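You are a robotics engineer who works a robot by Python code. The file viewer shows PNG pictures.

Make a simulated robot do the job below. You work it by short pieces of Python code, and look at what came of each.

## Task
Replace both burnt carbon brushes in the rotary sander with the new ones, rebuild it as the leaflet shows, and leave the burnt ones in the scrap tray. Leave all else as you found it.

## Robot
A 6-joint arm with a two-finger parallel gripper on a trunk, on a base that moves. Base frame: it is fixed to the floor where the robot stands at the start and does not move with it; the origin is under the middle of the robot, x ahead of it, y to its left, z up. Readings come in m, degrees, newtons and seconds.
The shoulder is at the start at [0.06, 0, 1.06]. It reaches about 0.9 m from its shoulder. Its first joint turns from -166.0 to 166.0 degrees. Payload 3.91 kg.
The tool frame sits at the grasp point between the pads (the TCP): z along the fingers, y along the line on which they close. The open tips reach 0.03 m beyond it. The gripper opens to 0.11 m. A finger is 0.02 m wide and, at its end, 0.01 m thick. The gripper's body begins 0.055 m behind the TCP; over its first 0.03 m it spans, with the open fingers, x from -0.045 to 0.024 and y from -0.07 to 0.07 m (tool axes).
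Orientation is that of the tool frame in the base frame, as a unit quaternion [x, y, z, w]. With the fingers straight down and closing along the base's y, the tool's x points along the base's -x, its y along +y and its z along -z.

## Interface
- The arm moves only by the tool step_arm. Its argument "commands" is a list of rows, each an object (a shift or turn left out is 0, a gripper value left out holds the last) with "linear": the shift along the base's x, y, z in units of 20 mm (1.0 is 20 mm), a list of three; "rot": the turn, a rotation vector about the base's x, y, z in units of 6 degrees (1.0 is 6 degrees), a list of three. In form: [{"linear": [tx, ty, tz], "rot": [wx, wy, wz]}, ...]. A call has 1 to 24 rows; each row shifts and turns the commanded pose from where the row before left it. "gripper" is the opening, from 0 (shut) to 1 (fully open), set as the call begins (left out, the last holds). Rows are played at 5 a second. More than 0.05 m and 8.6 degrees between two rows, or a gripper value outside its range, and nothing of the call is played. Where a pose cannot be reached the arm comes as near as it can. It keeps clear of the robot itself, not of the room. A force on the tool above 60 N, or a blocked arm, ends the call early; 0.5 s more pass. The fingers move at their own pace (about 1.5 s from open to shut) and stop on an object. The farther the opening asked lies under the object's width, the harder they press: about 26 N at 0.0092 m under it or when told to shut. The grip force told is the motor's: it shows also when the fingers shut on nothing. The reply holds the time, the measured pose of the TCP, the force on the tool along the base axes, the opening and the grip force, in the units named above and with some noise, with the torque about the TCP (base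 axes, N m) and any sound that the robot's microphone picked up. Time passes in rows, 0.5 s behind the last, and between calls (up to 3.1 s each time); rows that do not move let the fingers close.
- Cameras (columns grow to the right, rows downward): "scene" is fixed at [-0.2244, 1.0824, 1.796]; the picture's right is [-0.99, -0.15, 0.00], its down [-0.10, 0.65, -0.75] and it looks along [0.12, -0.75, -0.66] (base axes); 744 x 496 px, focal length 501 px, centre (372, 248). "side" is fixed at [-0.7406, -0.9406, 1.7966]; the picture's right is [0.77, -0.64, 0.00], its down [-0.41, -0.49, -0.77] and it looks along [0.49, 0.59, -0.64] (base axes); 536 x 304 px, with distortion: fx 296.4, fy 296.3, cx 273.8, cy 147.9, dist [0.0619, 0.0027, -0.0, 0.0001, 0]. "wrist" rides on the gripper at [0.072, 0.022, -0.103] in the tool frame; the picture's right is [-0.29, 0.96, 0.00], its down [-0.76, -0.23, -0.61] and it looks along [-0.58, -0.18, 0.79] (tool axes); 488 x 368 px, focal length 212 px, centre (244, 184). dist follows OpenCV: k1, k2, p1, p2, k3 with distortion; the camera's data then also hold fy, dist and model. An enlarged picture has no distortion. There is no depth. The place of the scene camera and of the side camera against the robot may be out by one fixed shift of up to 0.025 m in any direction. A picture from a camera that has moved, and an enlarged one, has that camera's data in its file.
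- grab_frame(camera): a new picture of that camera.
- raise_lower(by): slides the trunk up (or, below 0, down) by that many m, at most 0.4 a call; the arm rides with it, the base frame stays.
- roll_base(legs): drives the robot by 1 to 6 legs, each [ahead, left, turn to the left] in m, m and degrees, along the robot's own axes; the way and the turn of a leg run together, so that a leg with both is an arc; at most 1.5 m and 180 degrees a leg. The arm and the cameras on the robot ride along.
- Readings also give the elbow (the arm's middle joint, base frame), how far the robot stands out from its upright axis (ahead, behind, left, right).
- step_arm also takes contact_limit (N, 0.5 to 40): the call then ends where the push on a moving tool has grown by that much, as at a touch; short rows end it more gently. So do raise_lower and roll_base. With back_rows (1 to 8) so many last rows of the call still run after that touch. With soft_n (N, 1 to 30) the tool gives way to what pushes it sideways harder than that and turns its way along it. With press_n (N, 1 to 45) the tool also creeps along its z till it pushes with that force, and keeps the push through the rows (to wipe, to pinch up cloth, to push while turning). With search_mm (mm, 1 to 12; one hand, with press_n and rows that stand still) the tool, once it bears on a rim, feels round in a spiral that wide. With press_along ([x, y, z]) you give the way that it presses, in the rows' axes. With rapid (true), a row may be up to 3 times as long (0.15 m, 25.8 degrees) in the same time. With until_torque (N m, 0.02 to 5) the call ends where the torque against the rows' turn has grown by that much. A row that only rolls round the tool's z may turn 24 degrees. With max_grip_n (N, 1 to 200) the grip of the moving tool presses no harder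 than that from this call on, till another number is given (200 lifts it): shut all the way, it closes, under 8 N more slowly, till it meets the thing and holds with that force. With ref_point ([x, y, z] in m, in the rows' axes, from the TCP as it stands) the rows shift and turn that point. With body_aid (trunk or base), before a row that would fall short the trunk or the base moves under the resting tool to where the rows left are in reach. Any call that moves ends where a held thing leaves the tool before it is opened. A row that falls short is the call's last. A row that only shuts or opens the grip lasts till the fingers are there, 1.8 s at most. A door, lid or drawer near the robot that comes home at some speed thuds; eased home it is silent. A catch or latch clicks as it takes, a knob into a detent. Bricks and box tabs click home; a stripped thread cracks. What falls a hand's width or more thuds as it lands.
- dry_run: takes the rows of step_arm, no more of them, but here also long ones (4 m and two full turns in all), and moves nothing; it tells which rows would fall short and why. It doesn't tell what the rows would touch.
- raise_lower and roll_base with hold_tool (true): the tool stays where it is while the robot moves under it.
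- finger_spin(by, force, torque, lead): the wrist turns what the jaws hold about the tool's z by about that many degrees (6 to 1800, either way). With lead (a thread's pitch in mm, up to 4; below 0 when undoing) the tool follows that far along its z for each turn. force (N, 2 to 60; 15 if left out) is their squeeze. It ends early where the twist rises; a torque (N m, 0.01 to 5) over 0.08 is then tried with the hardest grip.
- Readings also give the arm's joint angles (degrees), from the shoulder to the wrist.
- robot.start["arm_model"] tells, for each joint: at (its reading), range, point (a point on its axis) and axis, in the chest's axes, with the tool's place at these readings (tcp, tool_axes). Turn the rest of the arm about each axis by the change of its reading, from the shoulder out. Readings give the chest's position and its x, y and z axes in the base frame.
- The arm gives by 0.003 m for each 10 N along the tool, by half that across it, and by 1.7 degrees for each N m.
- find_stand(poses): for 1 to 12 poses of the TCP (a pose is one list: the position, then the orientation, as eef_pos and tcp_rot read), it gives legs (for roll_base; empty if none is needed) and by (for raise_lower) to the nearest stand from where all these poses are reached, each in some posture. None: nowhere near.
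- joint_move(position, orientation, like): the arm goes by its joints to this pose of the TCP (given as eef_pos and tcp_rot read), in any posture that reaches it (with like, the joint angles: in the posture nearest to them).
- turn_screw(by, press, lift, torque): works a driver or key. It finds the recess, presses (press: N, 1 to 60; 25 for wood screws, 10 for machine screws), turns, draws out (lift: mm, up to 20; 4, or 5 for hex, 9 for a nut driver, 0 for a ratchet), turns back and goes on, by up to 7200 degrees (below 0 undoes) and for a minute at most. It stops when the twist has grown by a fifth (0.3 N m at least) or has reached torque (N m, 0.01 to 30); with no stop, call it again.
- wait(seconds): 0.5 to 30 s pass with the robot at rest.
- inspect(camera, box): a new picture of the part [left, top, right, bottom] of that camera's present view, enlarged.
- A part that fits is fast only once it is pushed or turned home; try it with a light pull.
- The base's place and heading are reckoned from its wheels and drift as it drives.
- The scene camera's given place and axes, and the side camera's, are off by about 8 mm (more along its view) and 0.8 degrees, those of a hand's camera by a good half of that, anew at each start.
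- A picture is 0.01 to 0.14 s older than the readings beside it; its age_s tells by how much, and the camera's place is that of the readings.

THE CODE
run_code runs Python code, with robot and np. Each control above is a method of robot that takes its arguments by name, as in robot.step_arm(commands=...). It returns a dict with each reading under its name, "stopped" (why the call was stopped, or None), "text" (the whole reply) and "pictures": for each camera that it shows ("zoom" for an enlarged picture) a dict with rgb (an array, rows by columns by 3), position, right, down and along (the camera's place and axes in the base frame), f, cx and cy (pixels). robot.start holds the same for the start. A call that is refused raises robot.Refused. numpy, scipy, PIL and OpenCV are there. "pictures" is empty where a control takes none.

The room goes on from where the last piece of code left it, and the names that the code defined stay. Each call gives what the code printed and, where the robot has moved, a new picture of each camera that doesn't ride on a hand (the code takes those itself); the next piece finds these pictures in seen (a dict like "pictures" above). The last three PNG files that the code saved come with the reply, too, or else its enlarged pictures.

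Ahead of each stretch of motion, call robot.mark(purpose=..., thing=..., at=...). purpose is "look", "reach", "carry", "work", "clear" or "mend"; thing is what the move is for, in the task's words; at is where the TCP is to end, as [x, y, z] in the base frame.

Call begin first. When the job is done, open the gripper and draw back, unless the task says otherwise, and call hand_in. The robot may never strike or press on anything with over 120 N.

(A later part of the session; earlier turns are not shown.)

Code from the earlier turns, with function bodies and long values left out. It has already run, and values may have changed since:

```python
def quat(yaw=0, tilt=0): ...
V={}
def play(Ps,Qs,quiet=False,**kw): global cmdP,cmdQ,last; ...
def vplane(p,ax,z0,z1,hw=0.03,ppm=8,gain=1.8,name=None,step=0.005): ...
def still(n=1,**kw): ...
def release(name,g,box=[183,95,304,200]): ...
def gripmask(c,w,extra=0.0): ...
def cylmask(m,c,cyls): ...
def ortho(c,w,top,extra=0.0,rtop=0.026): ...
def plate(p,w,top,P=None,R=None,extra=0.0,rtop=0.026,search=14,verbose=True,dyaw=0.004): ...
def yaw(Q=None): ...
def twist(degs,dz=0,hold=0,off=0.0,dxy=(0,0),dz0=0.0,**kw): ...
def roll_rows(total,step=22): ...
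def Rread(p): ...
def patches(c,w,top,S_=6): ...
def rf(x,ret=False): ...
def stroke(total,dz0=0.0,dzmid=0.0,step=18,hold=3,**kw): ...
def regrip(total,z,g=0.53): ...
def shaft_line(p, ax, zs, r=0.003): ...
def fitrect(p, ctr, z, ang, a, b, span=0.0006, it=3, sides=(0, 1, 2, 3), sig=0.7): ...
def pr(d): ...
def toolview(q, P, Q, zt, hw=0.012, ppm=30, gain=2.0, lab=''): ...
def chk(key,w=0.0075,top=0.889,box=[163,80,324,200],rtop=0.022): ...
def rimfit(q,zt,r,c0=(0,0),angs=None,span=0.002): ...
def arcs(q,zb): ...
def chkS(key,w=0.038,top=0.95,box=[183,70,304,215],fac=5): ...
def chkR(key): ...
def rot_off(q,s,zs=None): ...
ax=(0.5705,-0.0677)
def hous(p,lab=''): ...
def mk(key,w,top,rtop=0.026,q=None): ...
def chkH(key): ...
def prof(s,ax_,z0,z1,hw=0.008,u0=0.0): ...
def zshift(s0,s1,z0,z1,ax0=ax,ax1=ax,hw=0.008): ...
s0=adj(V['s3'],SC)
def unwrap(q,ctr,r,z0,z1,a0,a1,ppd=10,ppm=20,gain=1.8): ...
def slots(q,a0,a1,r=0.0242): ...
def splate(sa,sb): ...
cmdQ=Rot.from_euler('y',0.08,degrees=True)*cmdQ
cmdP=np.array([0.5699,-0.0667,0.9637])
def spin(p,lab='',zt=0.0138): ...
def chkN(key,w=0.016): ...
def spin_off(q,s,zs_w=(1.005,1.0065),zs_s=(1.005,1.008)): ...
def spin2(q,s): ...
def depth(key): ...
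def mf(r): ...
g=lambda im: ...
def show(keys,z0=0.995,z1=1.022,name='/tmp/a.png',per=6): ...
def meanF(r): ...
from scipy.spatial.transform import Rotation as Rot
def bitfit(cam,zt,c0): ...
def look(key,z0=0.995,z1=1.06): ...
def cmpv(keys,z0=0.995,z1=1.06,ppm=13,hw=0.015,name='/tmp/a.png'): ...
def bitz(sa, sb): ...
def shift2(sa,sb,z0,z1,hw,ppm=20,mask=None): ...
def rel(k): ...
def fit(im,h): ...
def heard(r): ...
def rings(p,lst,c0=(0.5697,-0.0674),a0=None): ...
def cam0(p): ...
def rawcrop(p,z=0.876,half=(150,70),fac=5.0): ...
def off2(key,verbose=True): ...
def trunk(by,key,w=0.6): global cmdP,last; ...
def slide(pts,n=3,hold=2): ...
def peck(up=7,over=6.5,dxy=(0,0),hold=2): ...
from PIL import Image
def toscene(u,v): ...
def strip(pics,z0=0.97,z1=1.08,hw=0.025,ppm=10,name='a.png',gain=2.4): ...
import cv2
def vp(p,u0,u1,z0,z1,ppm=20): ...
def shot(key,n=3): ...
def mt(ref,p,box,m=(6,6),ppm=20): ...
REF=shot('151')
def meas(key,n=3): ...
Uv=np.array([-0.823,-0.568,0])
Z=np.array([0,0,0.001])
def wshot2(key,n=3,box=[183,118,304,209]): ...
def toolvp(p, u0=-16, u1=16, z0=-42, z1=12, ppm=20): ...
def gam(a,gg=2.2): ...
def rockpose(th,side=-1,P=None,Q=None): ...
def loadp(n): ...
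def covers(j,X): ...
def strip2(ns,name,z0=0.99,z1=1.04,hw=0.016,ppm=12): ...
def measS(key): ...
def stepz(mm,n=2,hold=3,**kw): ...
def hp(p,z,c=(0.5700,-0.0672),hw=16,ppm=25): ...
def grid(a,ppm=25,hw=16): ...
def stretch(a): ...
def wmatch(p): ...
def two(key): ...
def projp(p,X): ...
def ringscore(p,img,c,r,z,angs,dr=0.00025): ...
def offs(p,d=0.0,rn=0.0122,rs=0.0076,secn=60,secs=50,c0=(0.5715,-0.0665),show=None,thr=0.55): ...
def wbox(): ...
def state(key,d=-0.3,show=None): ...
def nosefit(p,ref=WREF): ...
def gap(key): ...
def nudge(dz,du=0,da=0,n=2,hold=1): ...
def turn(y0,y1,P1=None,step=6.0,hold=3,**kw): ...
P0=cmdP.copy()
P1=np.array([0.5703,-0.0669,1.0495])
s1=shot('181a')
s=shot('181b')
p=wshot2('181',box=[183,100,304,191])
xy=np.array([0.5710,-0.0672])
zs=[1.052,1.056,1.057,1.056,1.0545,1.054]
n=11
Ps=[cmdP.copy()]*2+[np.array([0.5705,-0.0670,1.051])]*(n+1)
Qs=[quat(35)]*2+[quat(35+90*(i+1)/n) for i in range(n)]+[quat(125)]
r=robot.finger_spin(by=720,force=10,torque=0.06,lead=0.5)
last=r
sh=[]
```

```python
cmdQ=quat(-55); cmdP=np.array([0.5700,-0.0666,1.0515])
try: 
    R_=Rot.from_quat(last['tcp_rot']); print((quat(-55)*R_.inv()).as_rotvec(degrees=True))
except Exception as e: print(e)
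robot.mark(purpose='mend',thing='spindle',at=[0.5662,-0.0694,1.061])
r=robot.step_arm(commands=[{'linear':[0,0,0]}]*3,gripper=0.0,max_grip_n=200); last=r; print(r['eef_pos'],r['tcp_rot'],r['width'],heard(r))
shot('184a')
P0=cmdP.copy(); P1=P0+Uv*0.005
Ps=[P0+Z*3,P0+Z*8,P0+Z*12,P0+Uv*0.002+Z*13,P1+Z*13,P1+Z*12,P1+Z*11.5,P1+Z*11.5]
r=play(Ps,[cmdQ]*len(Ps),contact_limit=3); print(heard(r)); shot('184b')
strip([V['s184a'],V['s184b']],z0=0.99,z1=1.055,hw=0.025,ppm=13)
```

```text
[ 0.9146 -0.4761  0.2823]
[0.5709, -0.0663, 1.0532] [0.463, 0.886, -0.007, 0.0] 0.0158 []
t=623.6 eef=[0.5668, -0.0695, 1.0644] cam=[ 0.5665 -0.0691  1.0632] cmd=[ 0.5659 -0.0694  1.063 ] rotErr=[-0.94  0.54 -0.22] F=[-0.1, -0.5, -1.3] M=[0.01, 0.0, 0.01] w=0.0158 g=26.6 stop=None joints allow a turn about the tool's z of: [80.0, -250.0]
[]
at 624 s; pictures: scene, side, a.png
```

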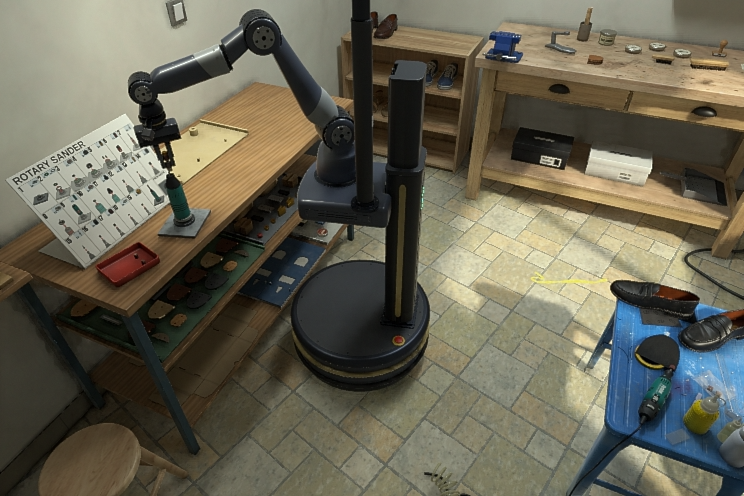

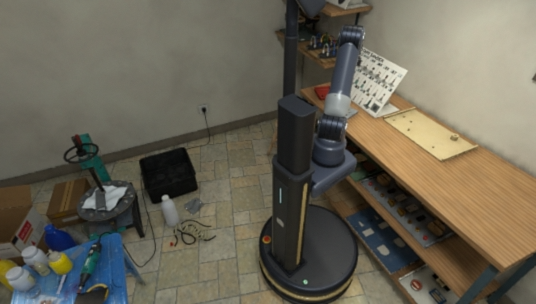

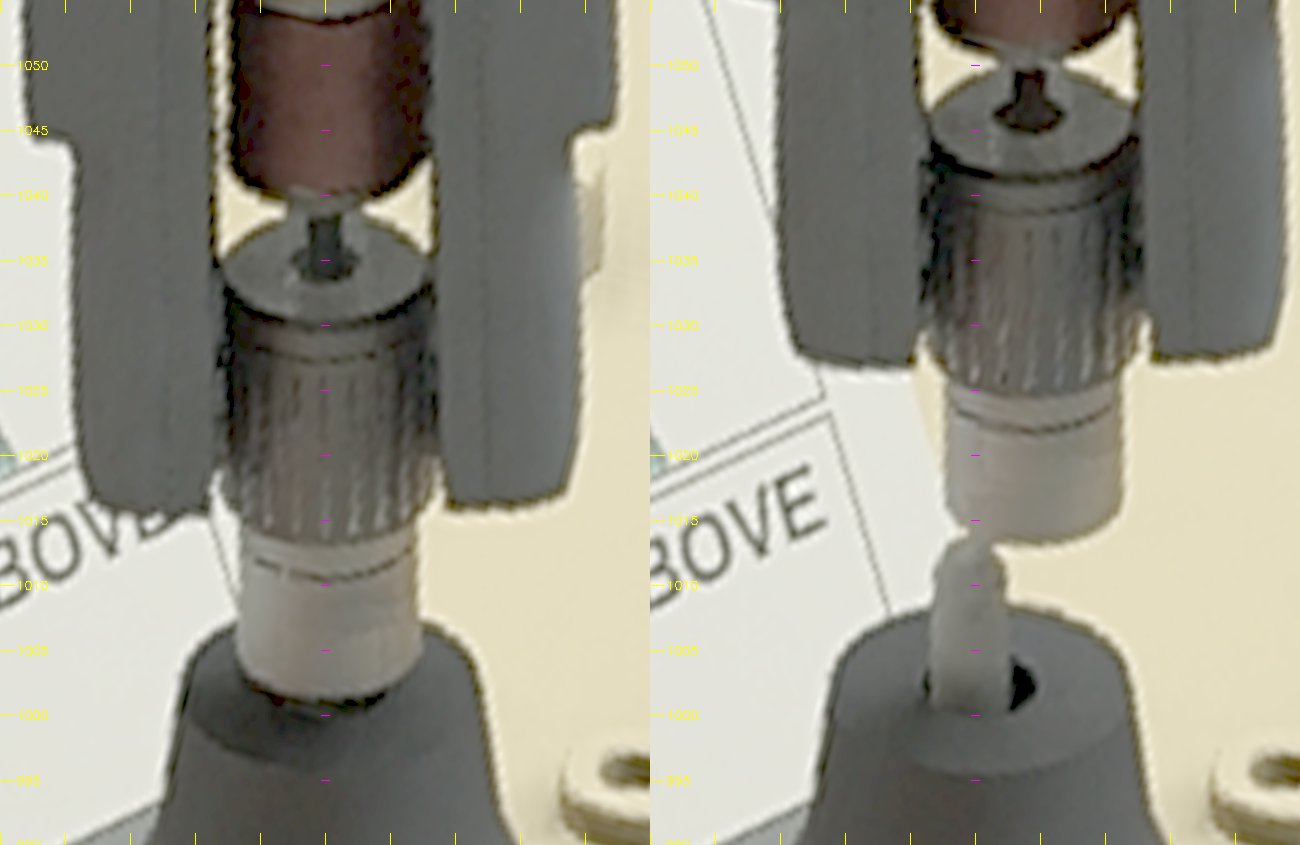

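```python
cmdQ=Rot.from_rotvec(np.radians([-0.9,0.5,-0.2]))*quat(-55)
robot.mark(purpose='work',thing='rotor shaft',at=[0.5662,-0.0694,1.0585])
P0=cmdP.copy()+Uv*0.0003
r=play([P0-Z*1.5,P0-Z*3,P0-Z*4,P0-Z*4.6,P0-Z*4.6,P0-Z*4.6,P0-Z*4.6],[quat(-55)]*7); print(heard(r),meanF(r))
R0=V['s184b']
def rim(key):
    s=shot(key,2); a=mt(R0,s,(-2,11,1018,1027),(3,8)); f=mt(R0,s,(13,26,1024,1032),(3,8)); print(key,'spindle',a.round(2),'finger',f.round(2)); return s
ims=[rim('185_0')]
for i in range(1,5):
    r=stepz(1.2,2,3); F=meanF(r); h=heard(r); print(round(cmdP[2],4),r['eef_pos'],F,h); ims.append(rim(f'185_{i}'))
    if h or F[2]>8: break
strip([ims[0],ims[len(ims)//2],ims[-1]],z0=0.99,z1=1.045,hw=0.02,ppm=13)
```

```text
t=625.1 eef=[0.5677, -0.0701, 1.0595] cam=[ 0.5662 -0.0704  1.0587] cmd=[ 0.5656 -0.0696  1.0584] rotErr=[ 0.16  0.17 -0.16] F=[0.3, 1.1, 1.6] M=[0.01, -0.01, -0.03] w=0.0158 g=25.7 stop=None mean force: [-0.54, -0.36, 1.15] | joints allow a turn about the tool's z of: [80.0, -250.0]
[] [-0.54 -0.36  1.15]
185_0 spindle [-0.05 -4.05  0.92] finger [-0.05 -4.25  0.99]
1.0572 [0.5676, -0.0701, 1.0595] [-0.07  0.05  1.36] []
185_1 spindle [-0.05 -4.05  0.94] finger [-0.05 -4.25  0.99]
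1.056 [0.5674, -0.0702, 1.0594] [0.03 0.03 4.49] []
185_2 spindle [ 0.25 -4.1   0.94] finger [ 0.3  -4.25  0.99]
1.0548 [0.565, -0.07, 1.0599] [-0.03  0.    6.23] []
185_3 spindle [ 1.3  -4.25  0.94] finger [ 1.35 -4.4   0.99]
1.0536 [0.5653, -0.071, 1.0592] [-0.21  0.21 10.32] []
185_4 spindle [ 0.6  -4.05  0.93] finger [ 0.75 -4.2   0.99]
at 630 s; pictures: scene, side, a.png
```

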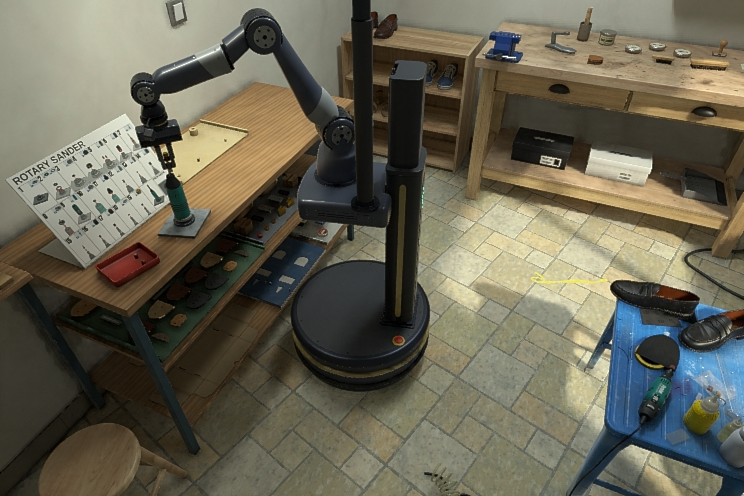

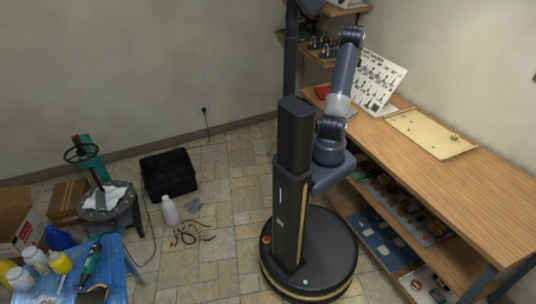

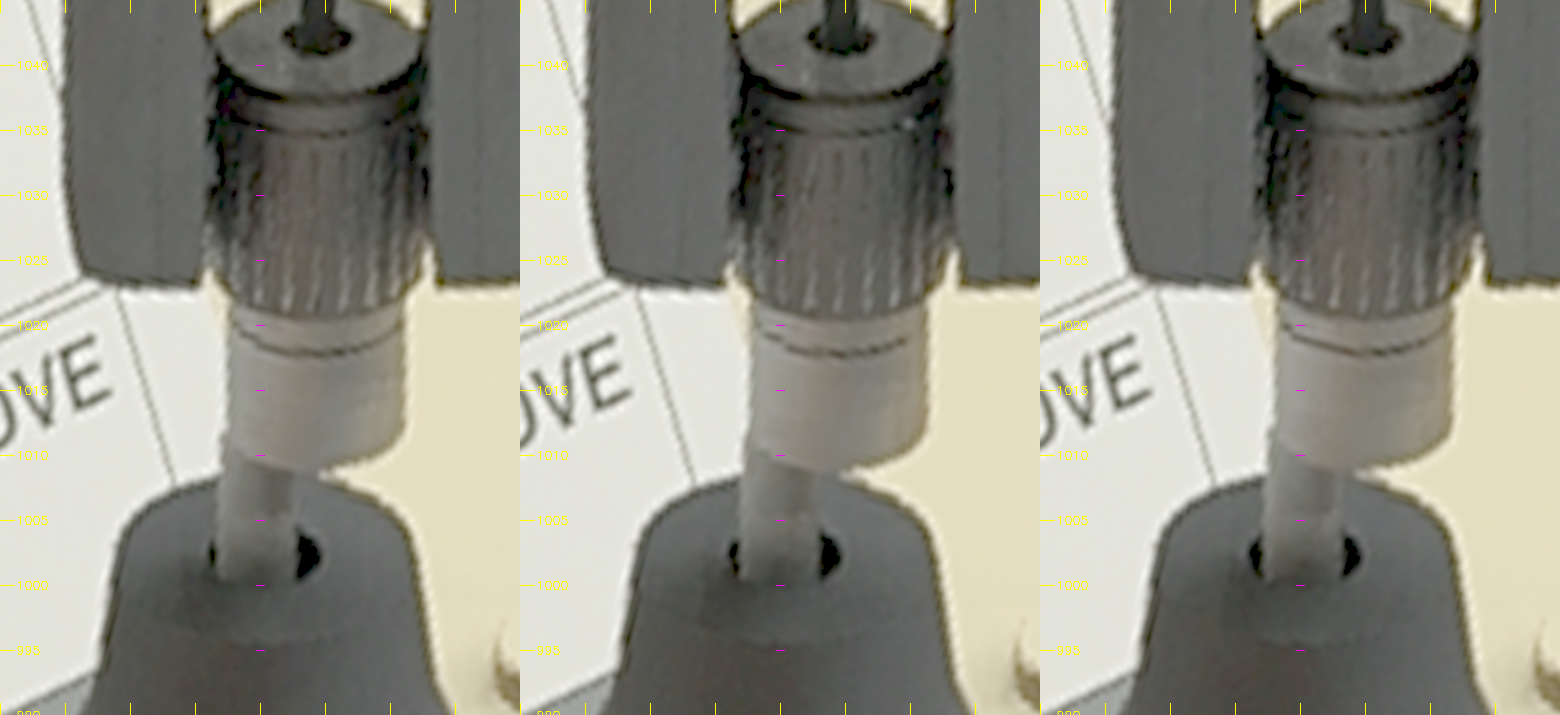

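```python
ks=['s135','s136','s137','s138_0','s138_1','s138_2','s138_3','s138_4','s138_5','s138_6','s138_7','s138_8','s139','s140']
ims=[]
for k in ks:
    a=vplane(V[k],ax,0.995,1.075,hw=0.0135,ppm=10,gain=2.4); cv2.putText(a,k,(60,30),0,0.7,(255,0,0),2); ims.append(a)
Image.fromarray(np.hstack(ims[:7])).save('a.png'); Image.fromarray(np.hstack(ims[7:])).save('b.png')
for k in ks:
    v=V.get('v'+k[1:]); print(k, None if v is None else np.round(v['position'],4))
```

```text
s135 [ 0.4968 -0.0473  1.1976]
s136 [ 0.5    -0.0467  1.1944]
s137 [ 0.4985 -0.0463  1.1801]
s138_0 [ 0.4984 -0.0464  1.1799]
s138_1 [ 0.4973 -0.0463  1.179 ]
s138_2 [ 0.498  -0.0459  1.1761]
s138_3 [ 0.4978 -0.0461  1.1761]
s138_4 [ 0.4975 -0.0462  1.176 ]
s138_5 [ 0.4979 -0.0459  1.1767]
s138_6 [ 0.498  -0.0459  1.1767]
s138_7 [ 0.4978 -0.046   1.1766]
s138_8 [ 0.4978 -0.046   1.1766]
s139 None
s140 None
at 630 s; pictures: a.png, b.png
```

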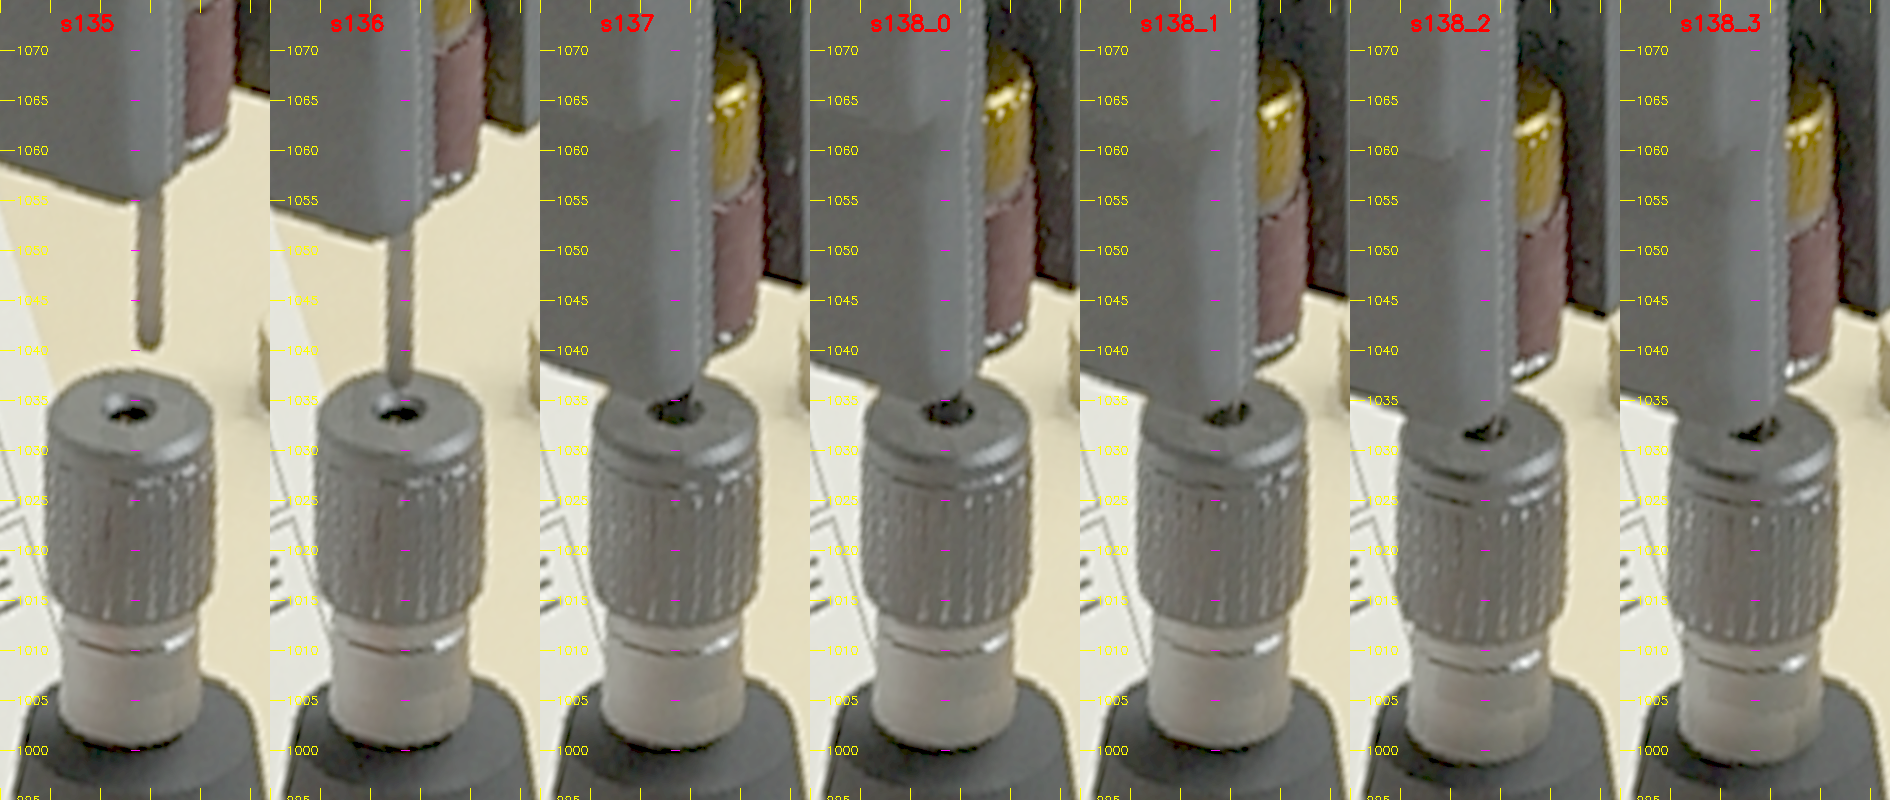

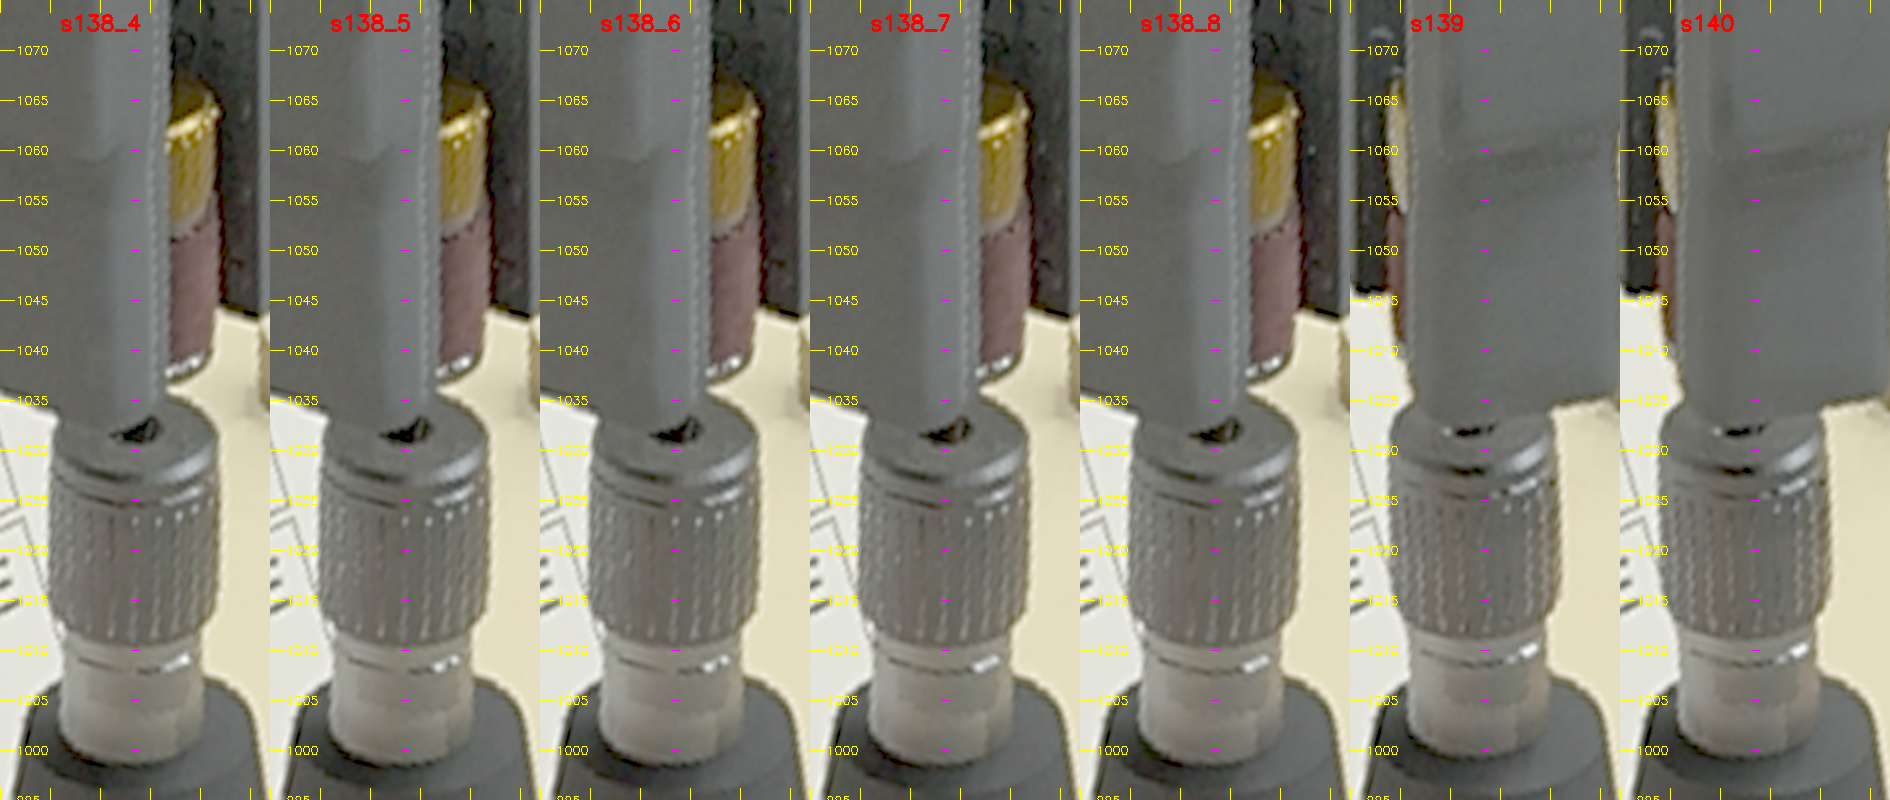

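```python
print([ (k,V[k]['rgb'].shape,round(V[k]['f'])) for k in ('v137','v138_0','v138_1','v138_2')])
ims=[]
for k in ('v137','v138_0','v138_1','v138_2','v138_3'):
    p=V[k]; x,y=projp(p,np.array([0.563,-0.065,1.024])); x=int(x);y=int(y)
    a=gam(p['rgb'][y-75:y+45,x-60:x+60]); a=cv2.resize(a,None,fx=3.2,fy=3.2,interpolation=cv2.INTER_CUBIC); cv2.putText(a,k,(10,25),0,0.7,(255,0,0),2); ims.append(a)
row1=np.hstack(ims); ims=[]
for k in ('w160','w161_0','w163a','w166','w167a'):
    p=V[k]; x,y=projp(p,np.array([0.5735,-0.072,1.024])); x=int(x);y=int(y); pad=np.pad(p['rgb'],((200,200),(200,200),(0,0)))
    a=gam(pad[y+200-115:y+200+65,x+200-90:x+200+90]); a=cv2.resize(a,(384,384),interpolation=cv2.INTER_CUBIC); cv2.putText(a,k,(10,25),0,0.7,(255,0,0),2); ims.append(a)
Image.fromarray(np.vstack([row1,np.hstack(ims)])).save('a.png')
```

```text
[('v137', (1120, 1952, 3), 849), ('v138_0', (1120, 1952, 3), 849), ('v138_1', (1120, 1952, 3), 849), ('v138_2', (1120, 1952, 3), 849)]
at 630 s; pictures: a.png
```

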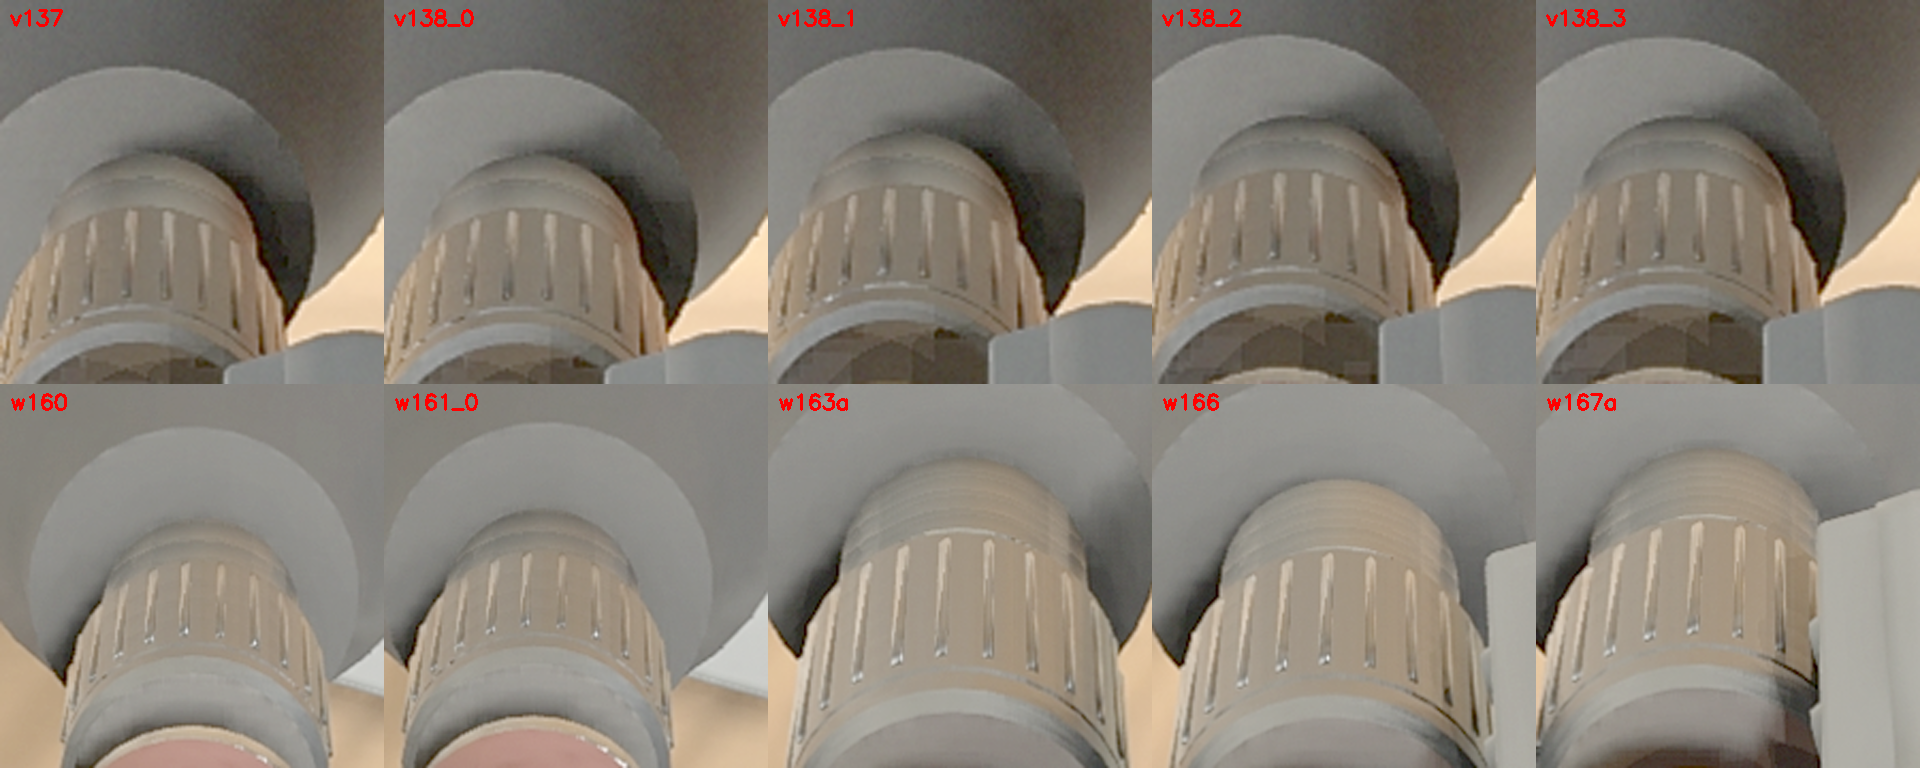

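```python
robot.mark(purpose='mend',thing='spindle',at=[0.5703,-0.0668,1.056])
P0=cmdP.copy(); C0=np.array([0.5703,-0.0667])
Ps=[np.r_[P0[:2],1.058],np.r_[P0[:2],1.062],np.r_[(P0[:2]+C0)/2,1.0635],np.r_[C0,1.063],np.r_[C0,1.062],np.r_[C0,1.062]]
r=play(Ps,[cmdQ]*len(Ps),quiet=True); print(heard(r),r['eef_pos'],r['tcp_rot'])
s=shot('186a'); p=wshot2('186a',box=wbox())
q=loadp('511_zoom')
for k in ('position','right','down','along'): q[k]=s0[k]
print('shaft',mt(q,s,(-5,5,1003,1011),(3,1)).round(2),'spindle',mt(R0,s,(-2,11,1018,1027),(7,8)).round(2))
strip([s],z0=0.99,z1=1.045,hw=0.02,ppm=13); Image.fromarray(cv2.resize(gam(p['rgb']),None,fx=2,fy=2,interpolation=cv2.INTER_CUBIC)).save('b.png')
```

```text
[] [0.5699, -0.0668, 1.063] [0.463, 0.886, 0.002, -0.002]
shaft [-0.1   0.    0.94] spindle [-4.8  -0.45  0.95]
at 631 s; pictures: scene, side, a.png, b.png
```

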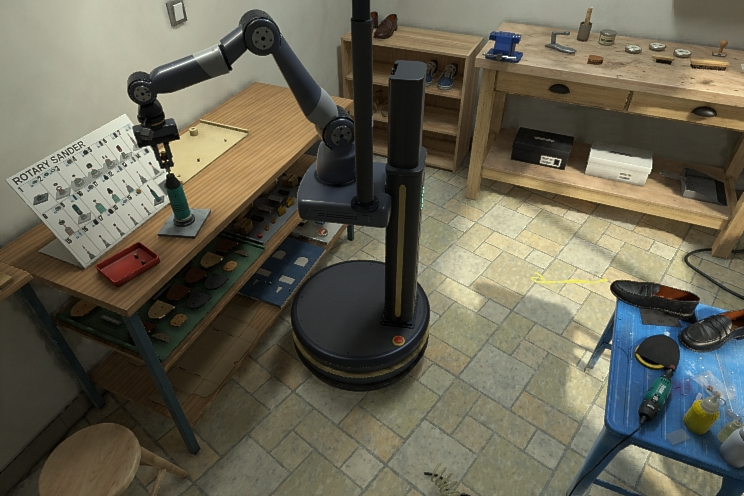

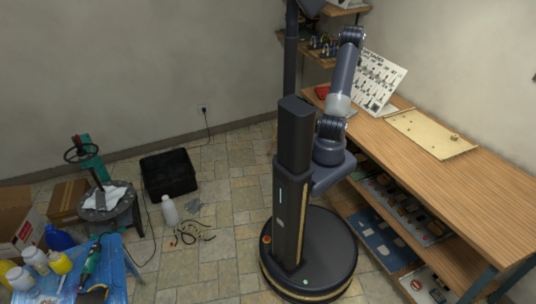

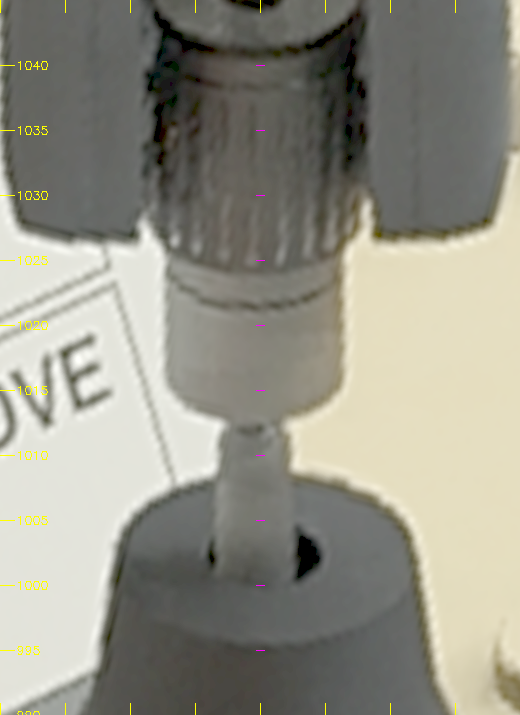

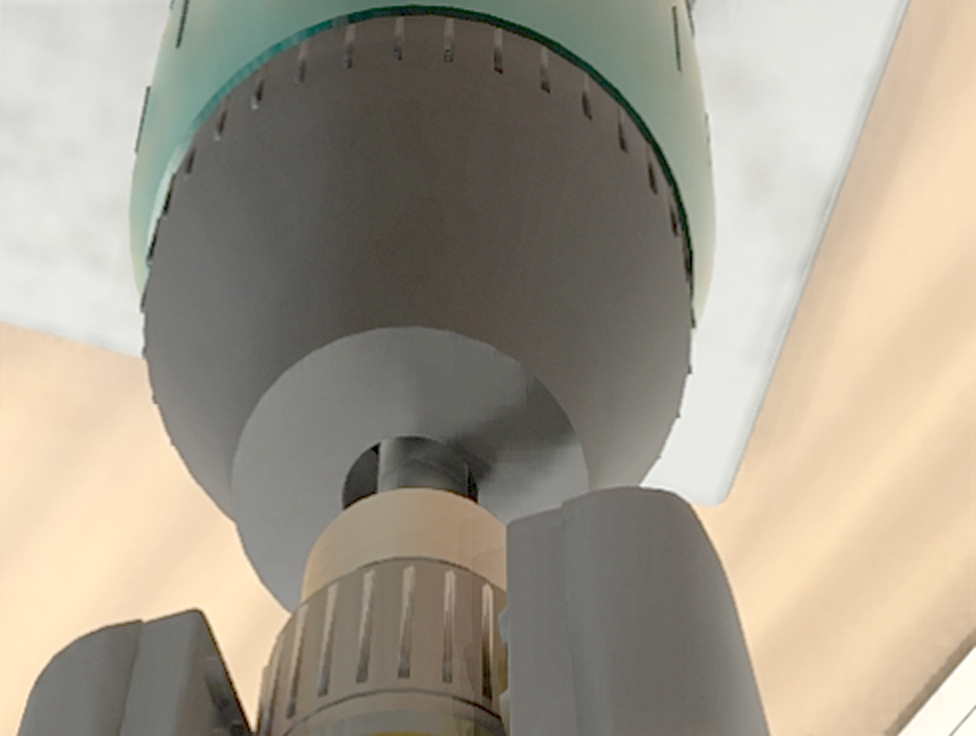

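```python
robot.mark(purpose='work',thing='spindle',at=[0.5704,-0.0666,1.052])
C0=np.array([0.5705,-0.0666])
zs=[1.0605,1.059,1.0575,1.056,1.0545,1.0535,1.053]
r=play([np.r_[C0,z] for z in zs],[cmdQ]*len(zs),contact_limit=3,quiet=True); print(heard(r),r['stopped'],r['eef_pos'],r['ft_force'])
def dnow(key):
    s=shot(key,2); nt=mt(REF,s,(-5,5,1024,1037),(4,6)); print('   nut u,z',nt.round(2)); return nt
dnow('187a')
def rosette(C,z,a0,n=5,amp=1.6,dz=0.5,hold=3):
    Ps=[]
    for k in range(n):
        a=np.radians(a0+k*(180+36)); e=np.array([np.cos(a),np.sin(a)])*amp/1000
        for s_,zz in ((0.6,0),(1,dz*(-1)**k),(0.5,0),(0,-dz*(-1)**k*0.5)): Ps.append(np.r_[C+e*s_,z+zz/1000])
    return Ps+[np.r_[C,z]]*hold
if not r['stopped']:
    Ps=rosette(C0,1.0512,35); r=play(Ps,[cmdQ]*len(Ps)); print(heard(r),meanF(r)); dnow('187b')
strip([V['s187a'],V['s187b']],z0=0.99,z1=1.045,hw=0.02,ppm=13)
```

```text
[] None [0.5702, -0.0666, 1.054] [-0.8, -0.4, -0.7]
   nut u,z [-0.5   4.55  0.93]
t=637.2 eef=[0.5716, -0.0664, 1.0526] cam=[ 0.5702 -0.0675  1.0516] cmd=[ 0.5705 -0.0666  1.0512] rotErr=[ 0.08  0.3  -0.22] F=[-0.3, -0.4, -0.9] M=[0.0, 0.02, 0.0] w=0.0158 g=25.9 stop=None mean force: [-0.39, 0.16, -0.23] | joints allow a turn about the tool's z of: [80.0, -250.0]
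[] [-0.39  0.16 -0.23]
   nut u,z [-0.75  1.8   0.95]
at 637 s; pictures: scene, side, a.png
```

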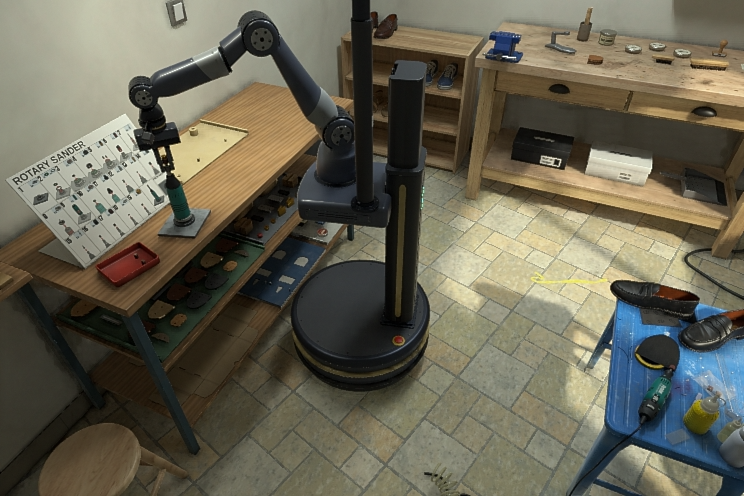

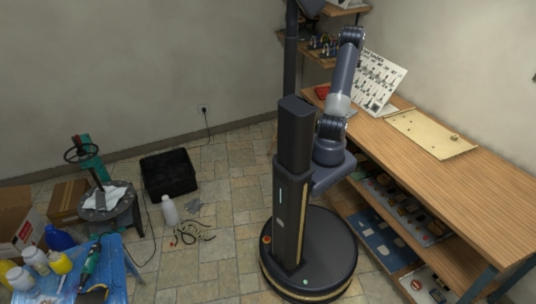

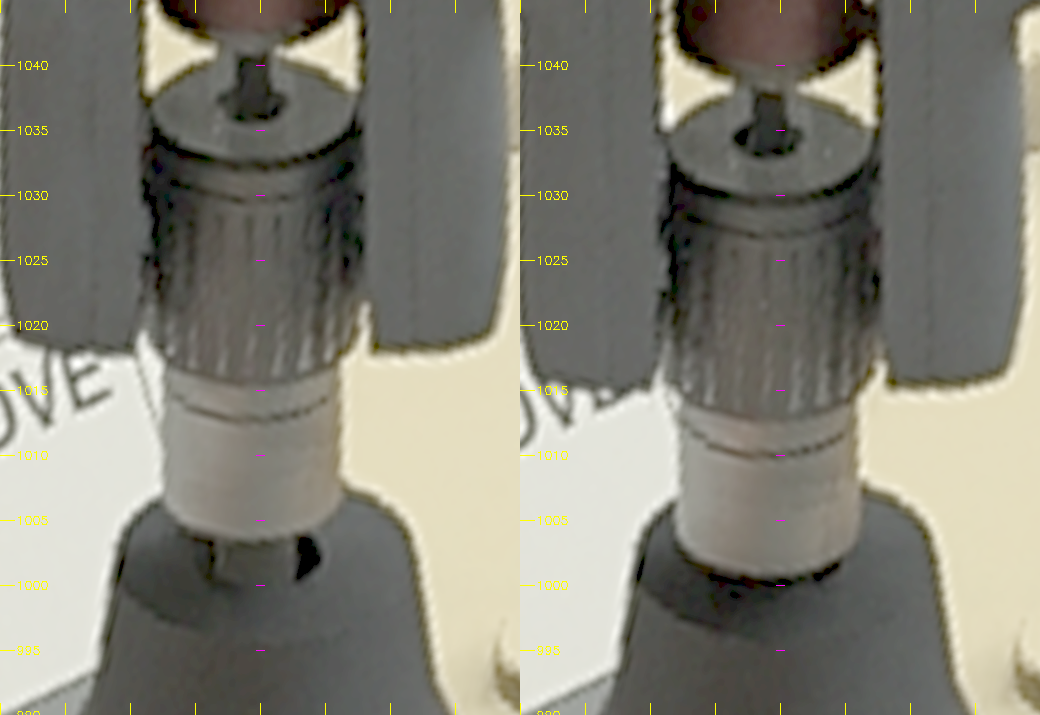

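```python
robot.mark(purpose='work',thing='spindle',at=[0.5703,-0.0668,1.0512])
C0=np.array([0.5703,-0.0668])
Ps=rosette(C0,1.0490,53); r=play(Ps,[cmdQ]*len(Ps)); print(heard(r),meanF(r)); dnow('188a')
strip([V['s187b'],V['s188a']],z0=0.99,z1=1.045,hw=0.02,ppm=13)
```

```text
t=641.9 eef=[0.5706, -0.0668, 1.05] cam=[ 0.5704 -0.0688  1.0511] cmd=[ 0.5703 -0.0668  1.049 ] rotErr=[ 0.09  0.19 -0.22] F=[-0.3, 0.4, 2.6] M=[-0.01, 0.0, 0.01] w=0.0158 g=26.3 stop=None mean force: [-0.11, -0.45, 2.51] | joints allow a turn about the tool's z of: [80.0, -250.0]
[] [-0.11 -0.45  2.51]
   nut u,z [-0.25  0.7   0.93]
at 642 s; pictures: scene, side, a.png
```

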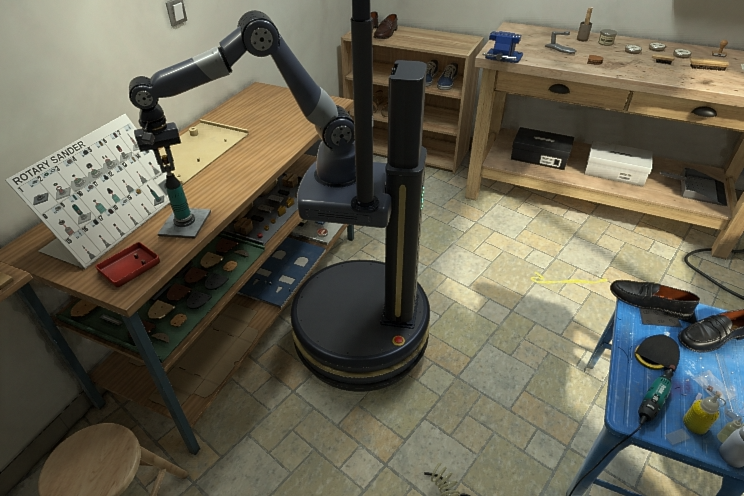

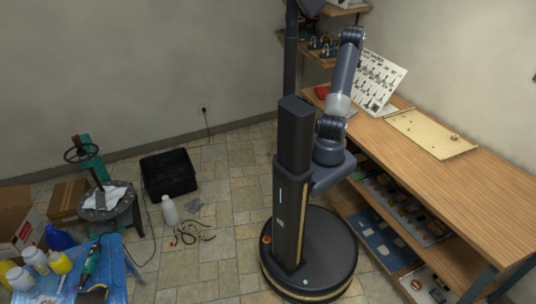

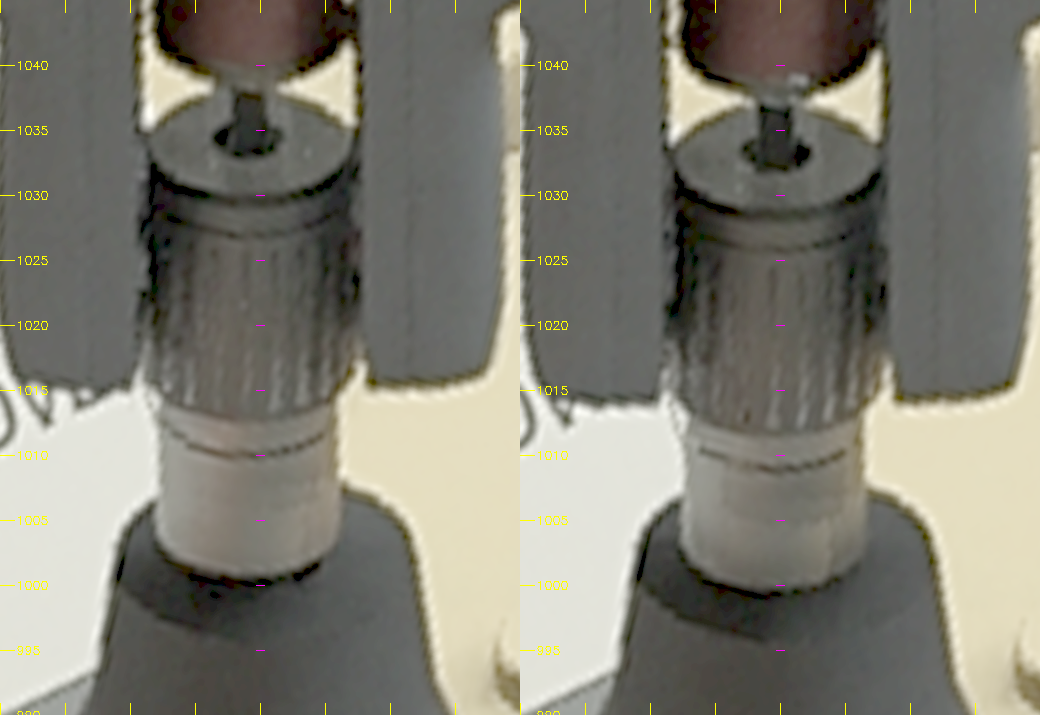

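```python
sh=[]; state('188a',d=0,show=sh)
robot.mark(purpose='work',thing='spindle',at=[0.5703,-0.0668,1.051])
Ps=rosette(C0,1.0484,17,amp=2.0,dz=0.6); r=play(Ps,[cmdQ]*len(Ps)); print(heard(r),meanF(r)); dnow('189a'); state('189a',d=0,show=sh)
Image.fromarray(np.hstack(sh)).save('b.png'); strip([V['s188a'],V['s189a']],z0=0.99,z1=1.045,hw=0.02,ppm=13)
```

```text
188a xy [ 0.89 -0.22] u,a -0.61 0.69 q 0.1 0.33 | scene u -0.8 d -0.44 q 0.96
t=646.6 eef=[0.5703, -0.0679, 1.0509] cam=[ 0.57   -0.0701  1.051 ] cmd=[ 0.5703 -0.0668  1.0484] rotErr=[-0.    0.27 -0.17] F=[1.0, 0.1, -0.5] M=[-0.02, 0.01, 0.01] w=0.0158 g=26.3 stop=None mean force: [0.22, 0.15, -0.27] | joints allow a turn about the tool's z of: [80.0, -250.0]
[] [ 0.22  0.15 -0.27]
   nut u,z [0.55 0.75 0.93]
189a xy [1.35 2.02] u,a -2.26 -0.9 q 0.01 0.24 | scene u 0.0 d 0.41 q 0.96
at 647 s; pictures: scene, side, b.png, a.png
```

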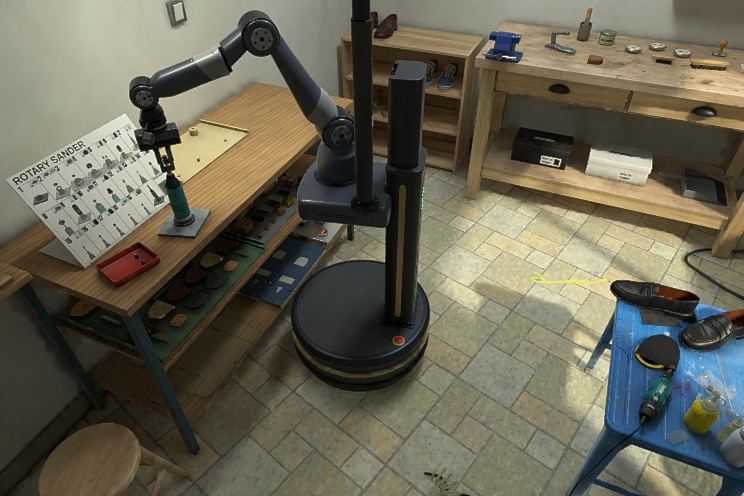

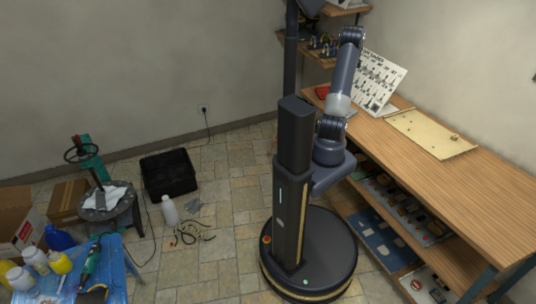

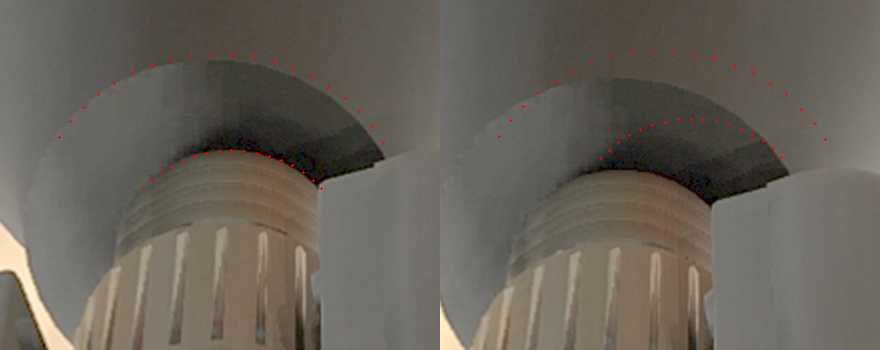

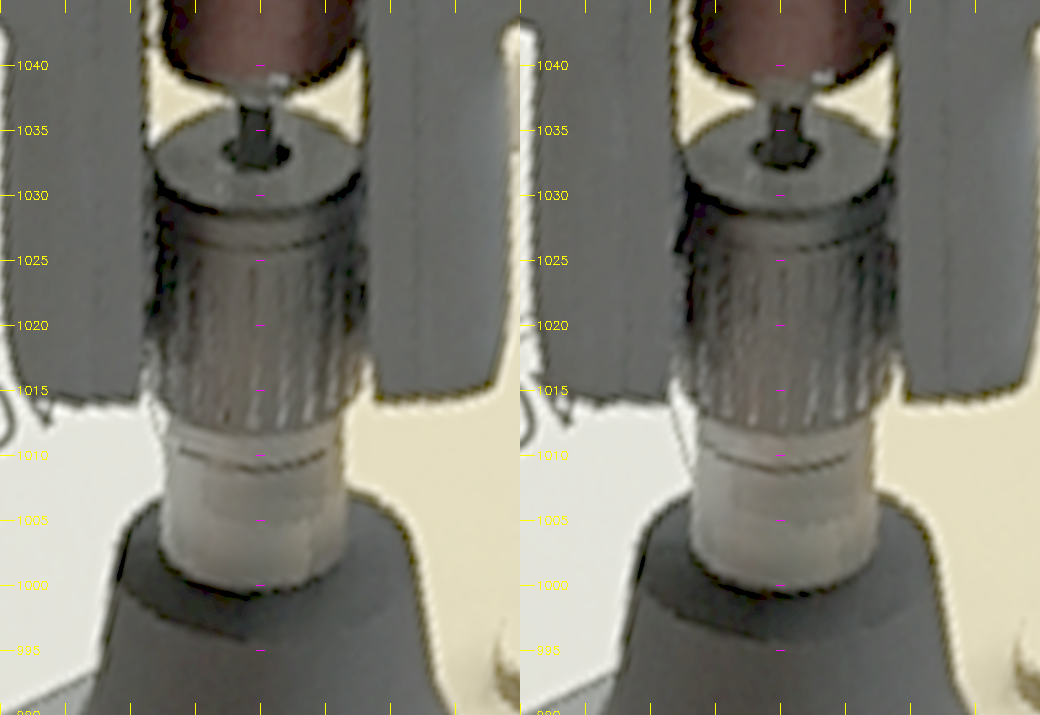

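```python
robot.mark(purpose='work',thing='spindle',at=[0.5703,-0.0668,1.054])
for i in range(3):
    r=stepz(-1.2,1,4); F=meanF(r); print(round(cmdP[2],4),r['eef_pos'],F,heard(r)); nt=dnow(f'190_{i}')
    if nt[1]>3: break
strip([V['s189a'],V[f's190_{i}']],z0=0.99,z1=1.045,hw=0.02,ppm=13)
```

```text
1.0496 [0.5697, -0.0674, 1.0524] [0.27 0.17 0.28] []
   nut u,z [0.6  2.2  0.93]
1.0508 [0.5721, -0.0686, 1.0528] [-0.28  0.28 -0.26] []
   nut u,z [-0.25  2.55  0.93]
1.052 [0.5709, -0.0669, 1.0537] [ 0.16  0.26 -0.7 ] []
   nut u,z [-0.55  3.1   0.93]
at 650 s; pictures: scene, side, a.png
```

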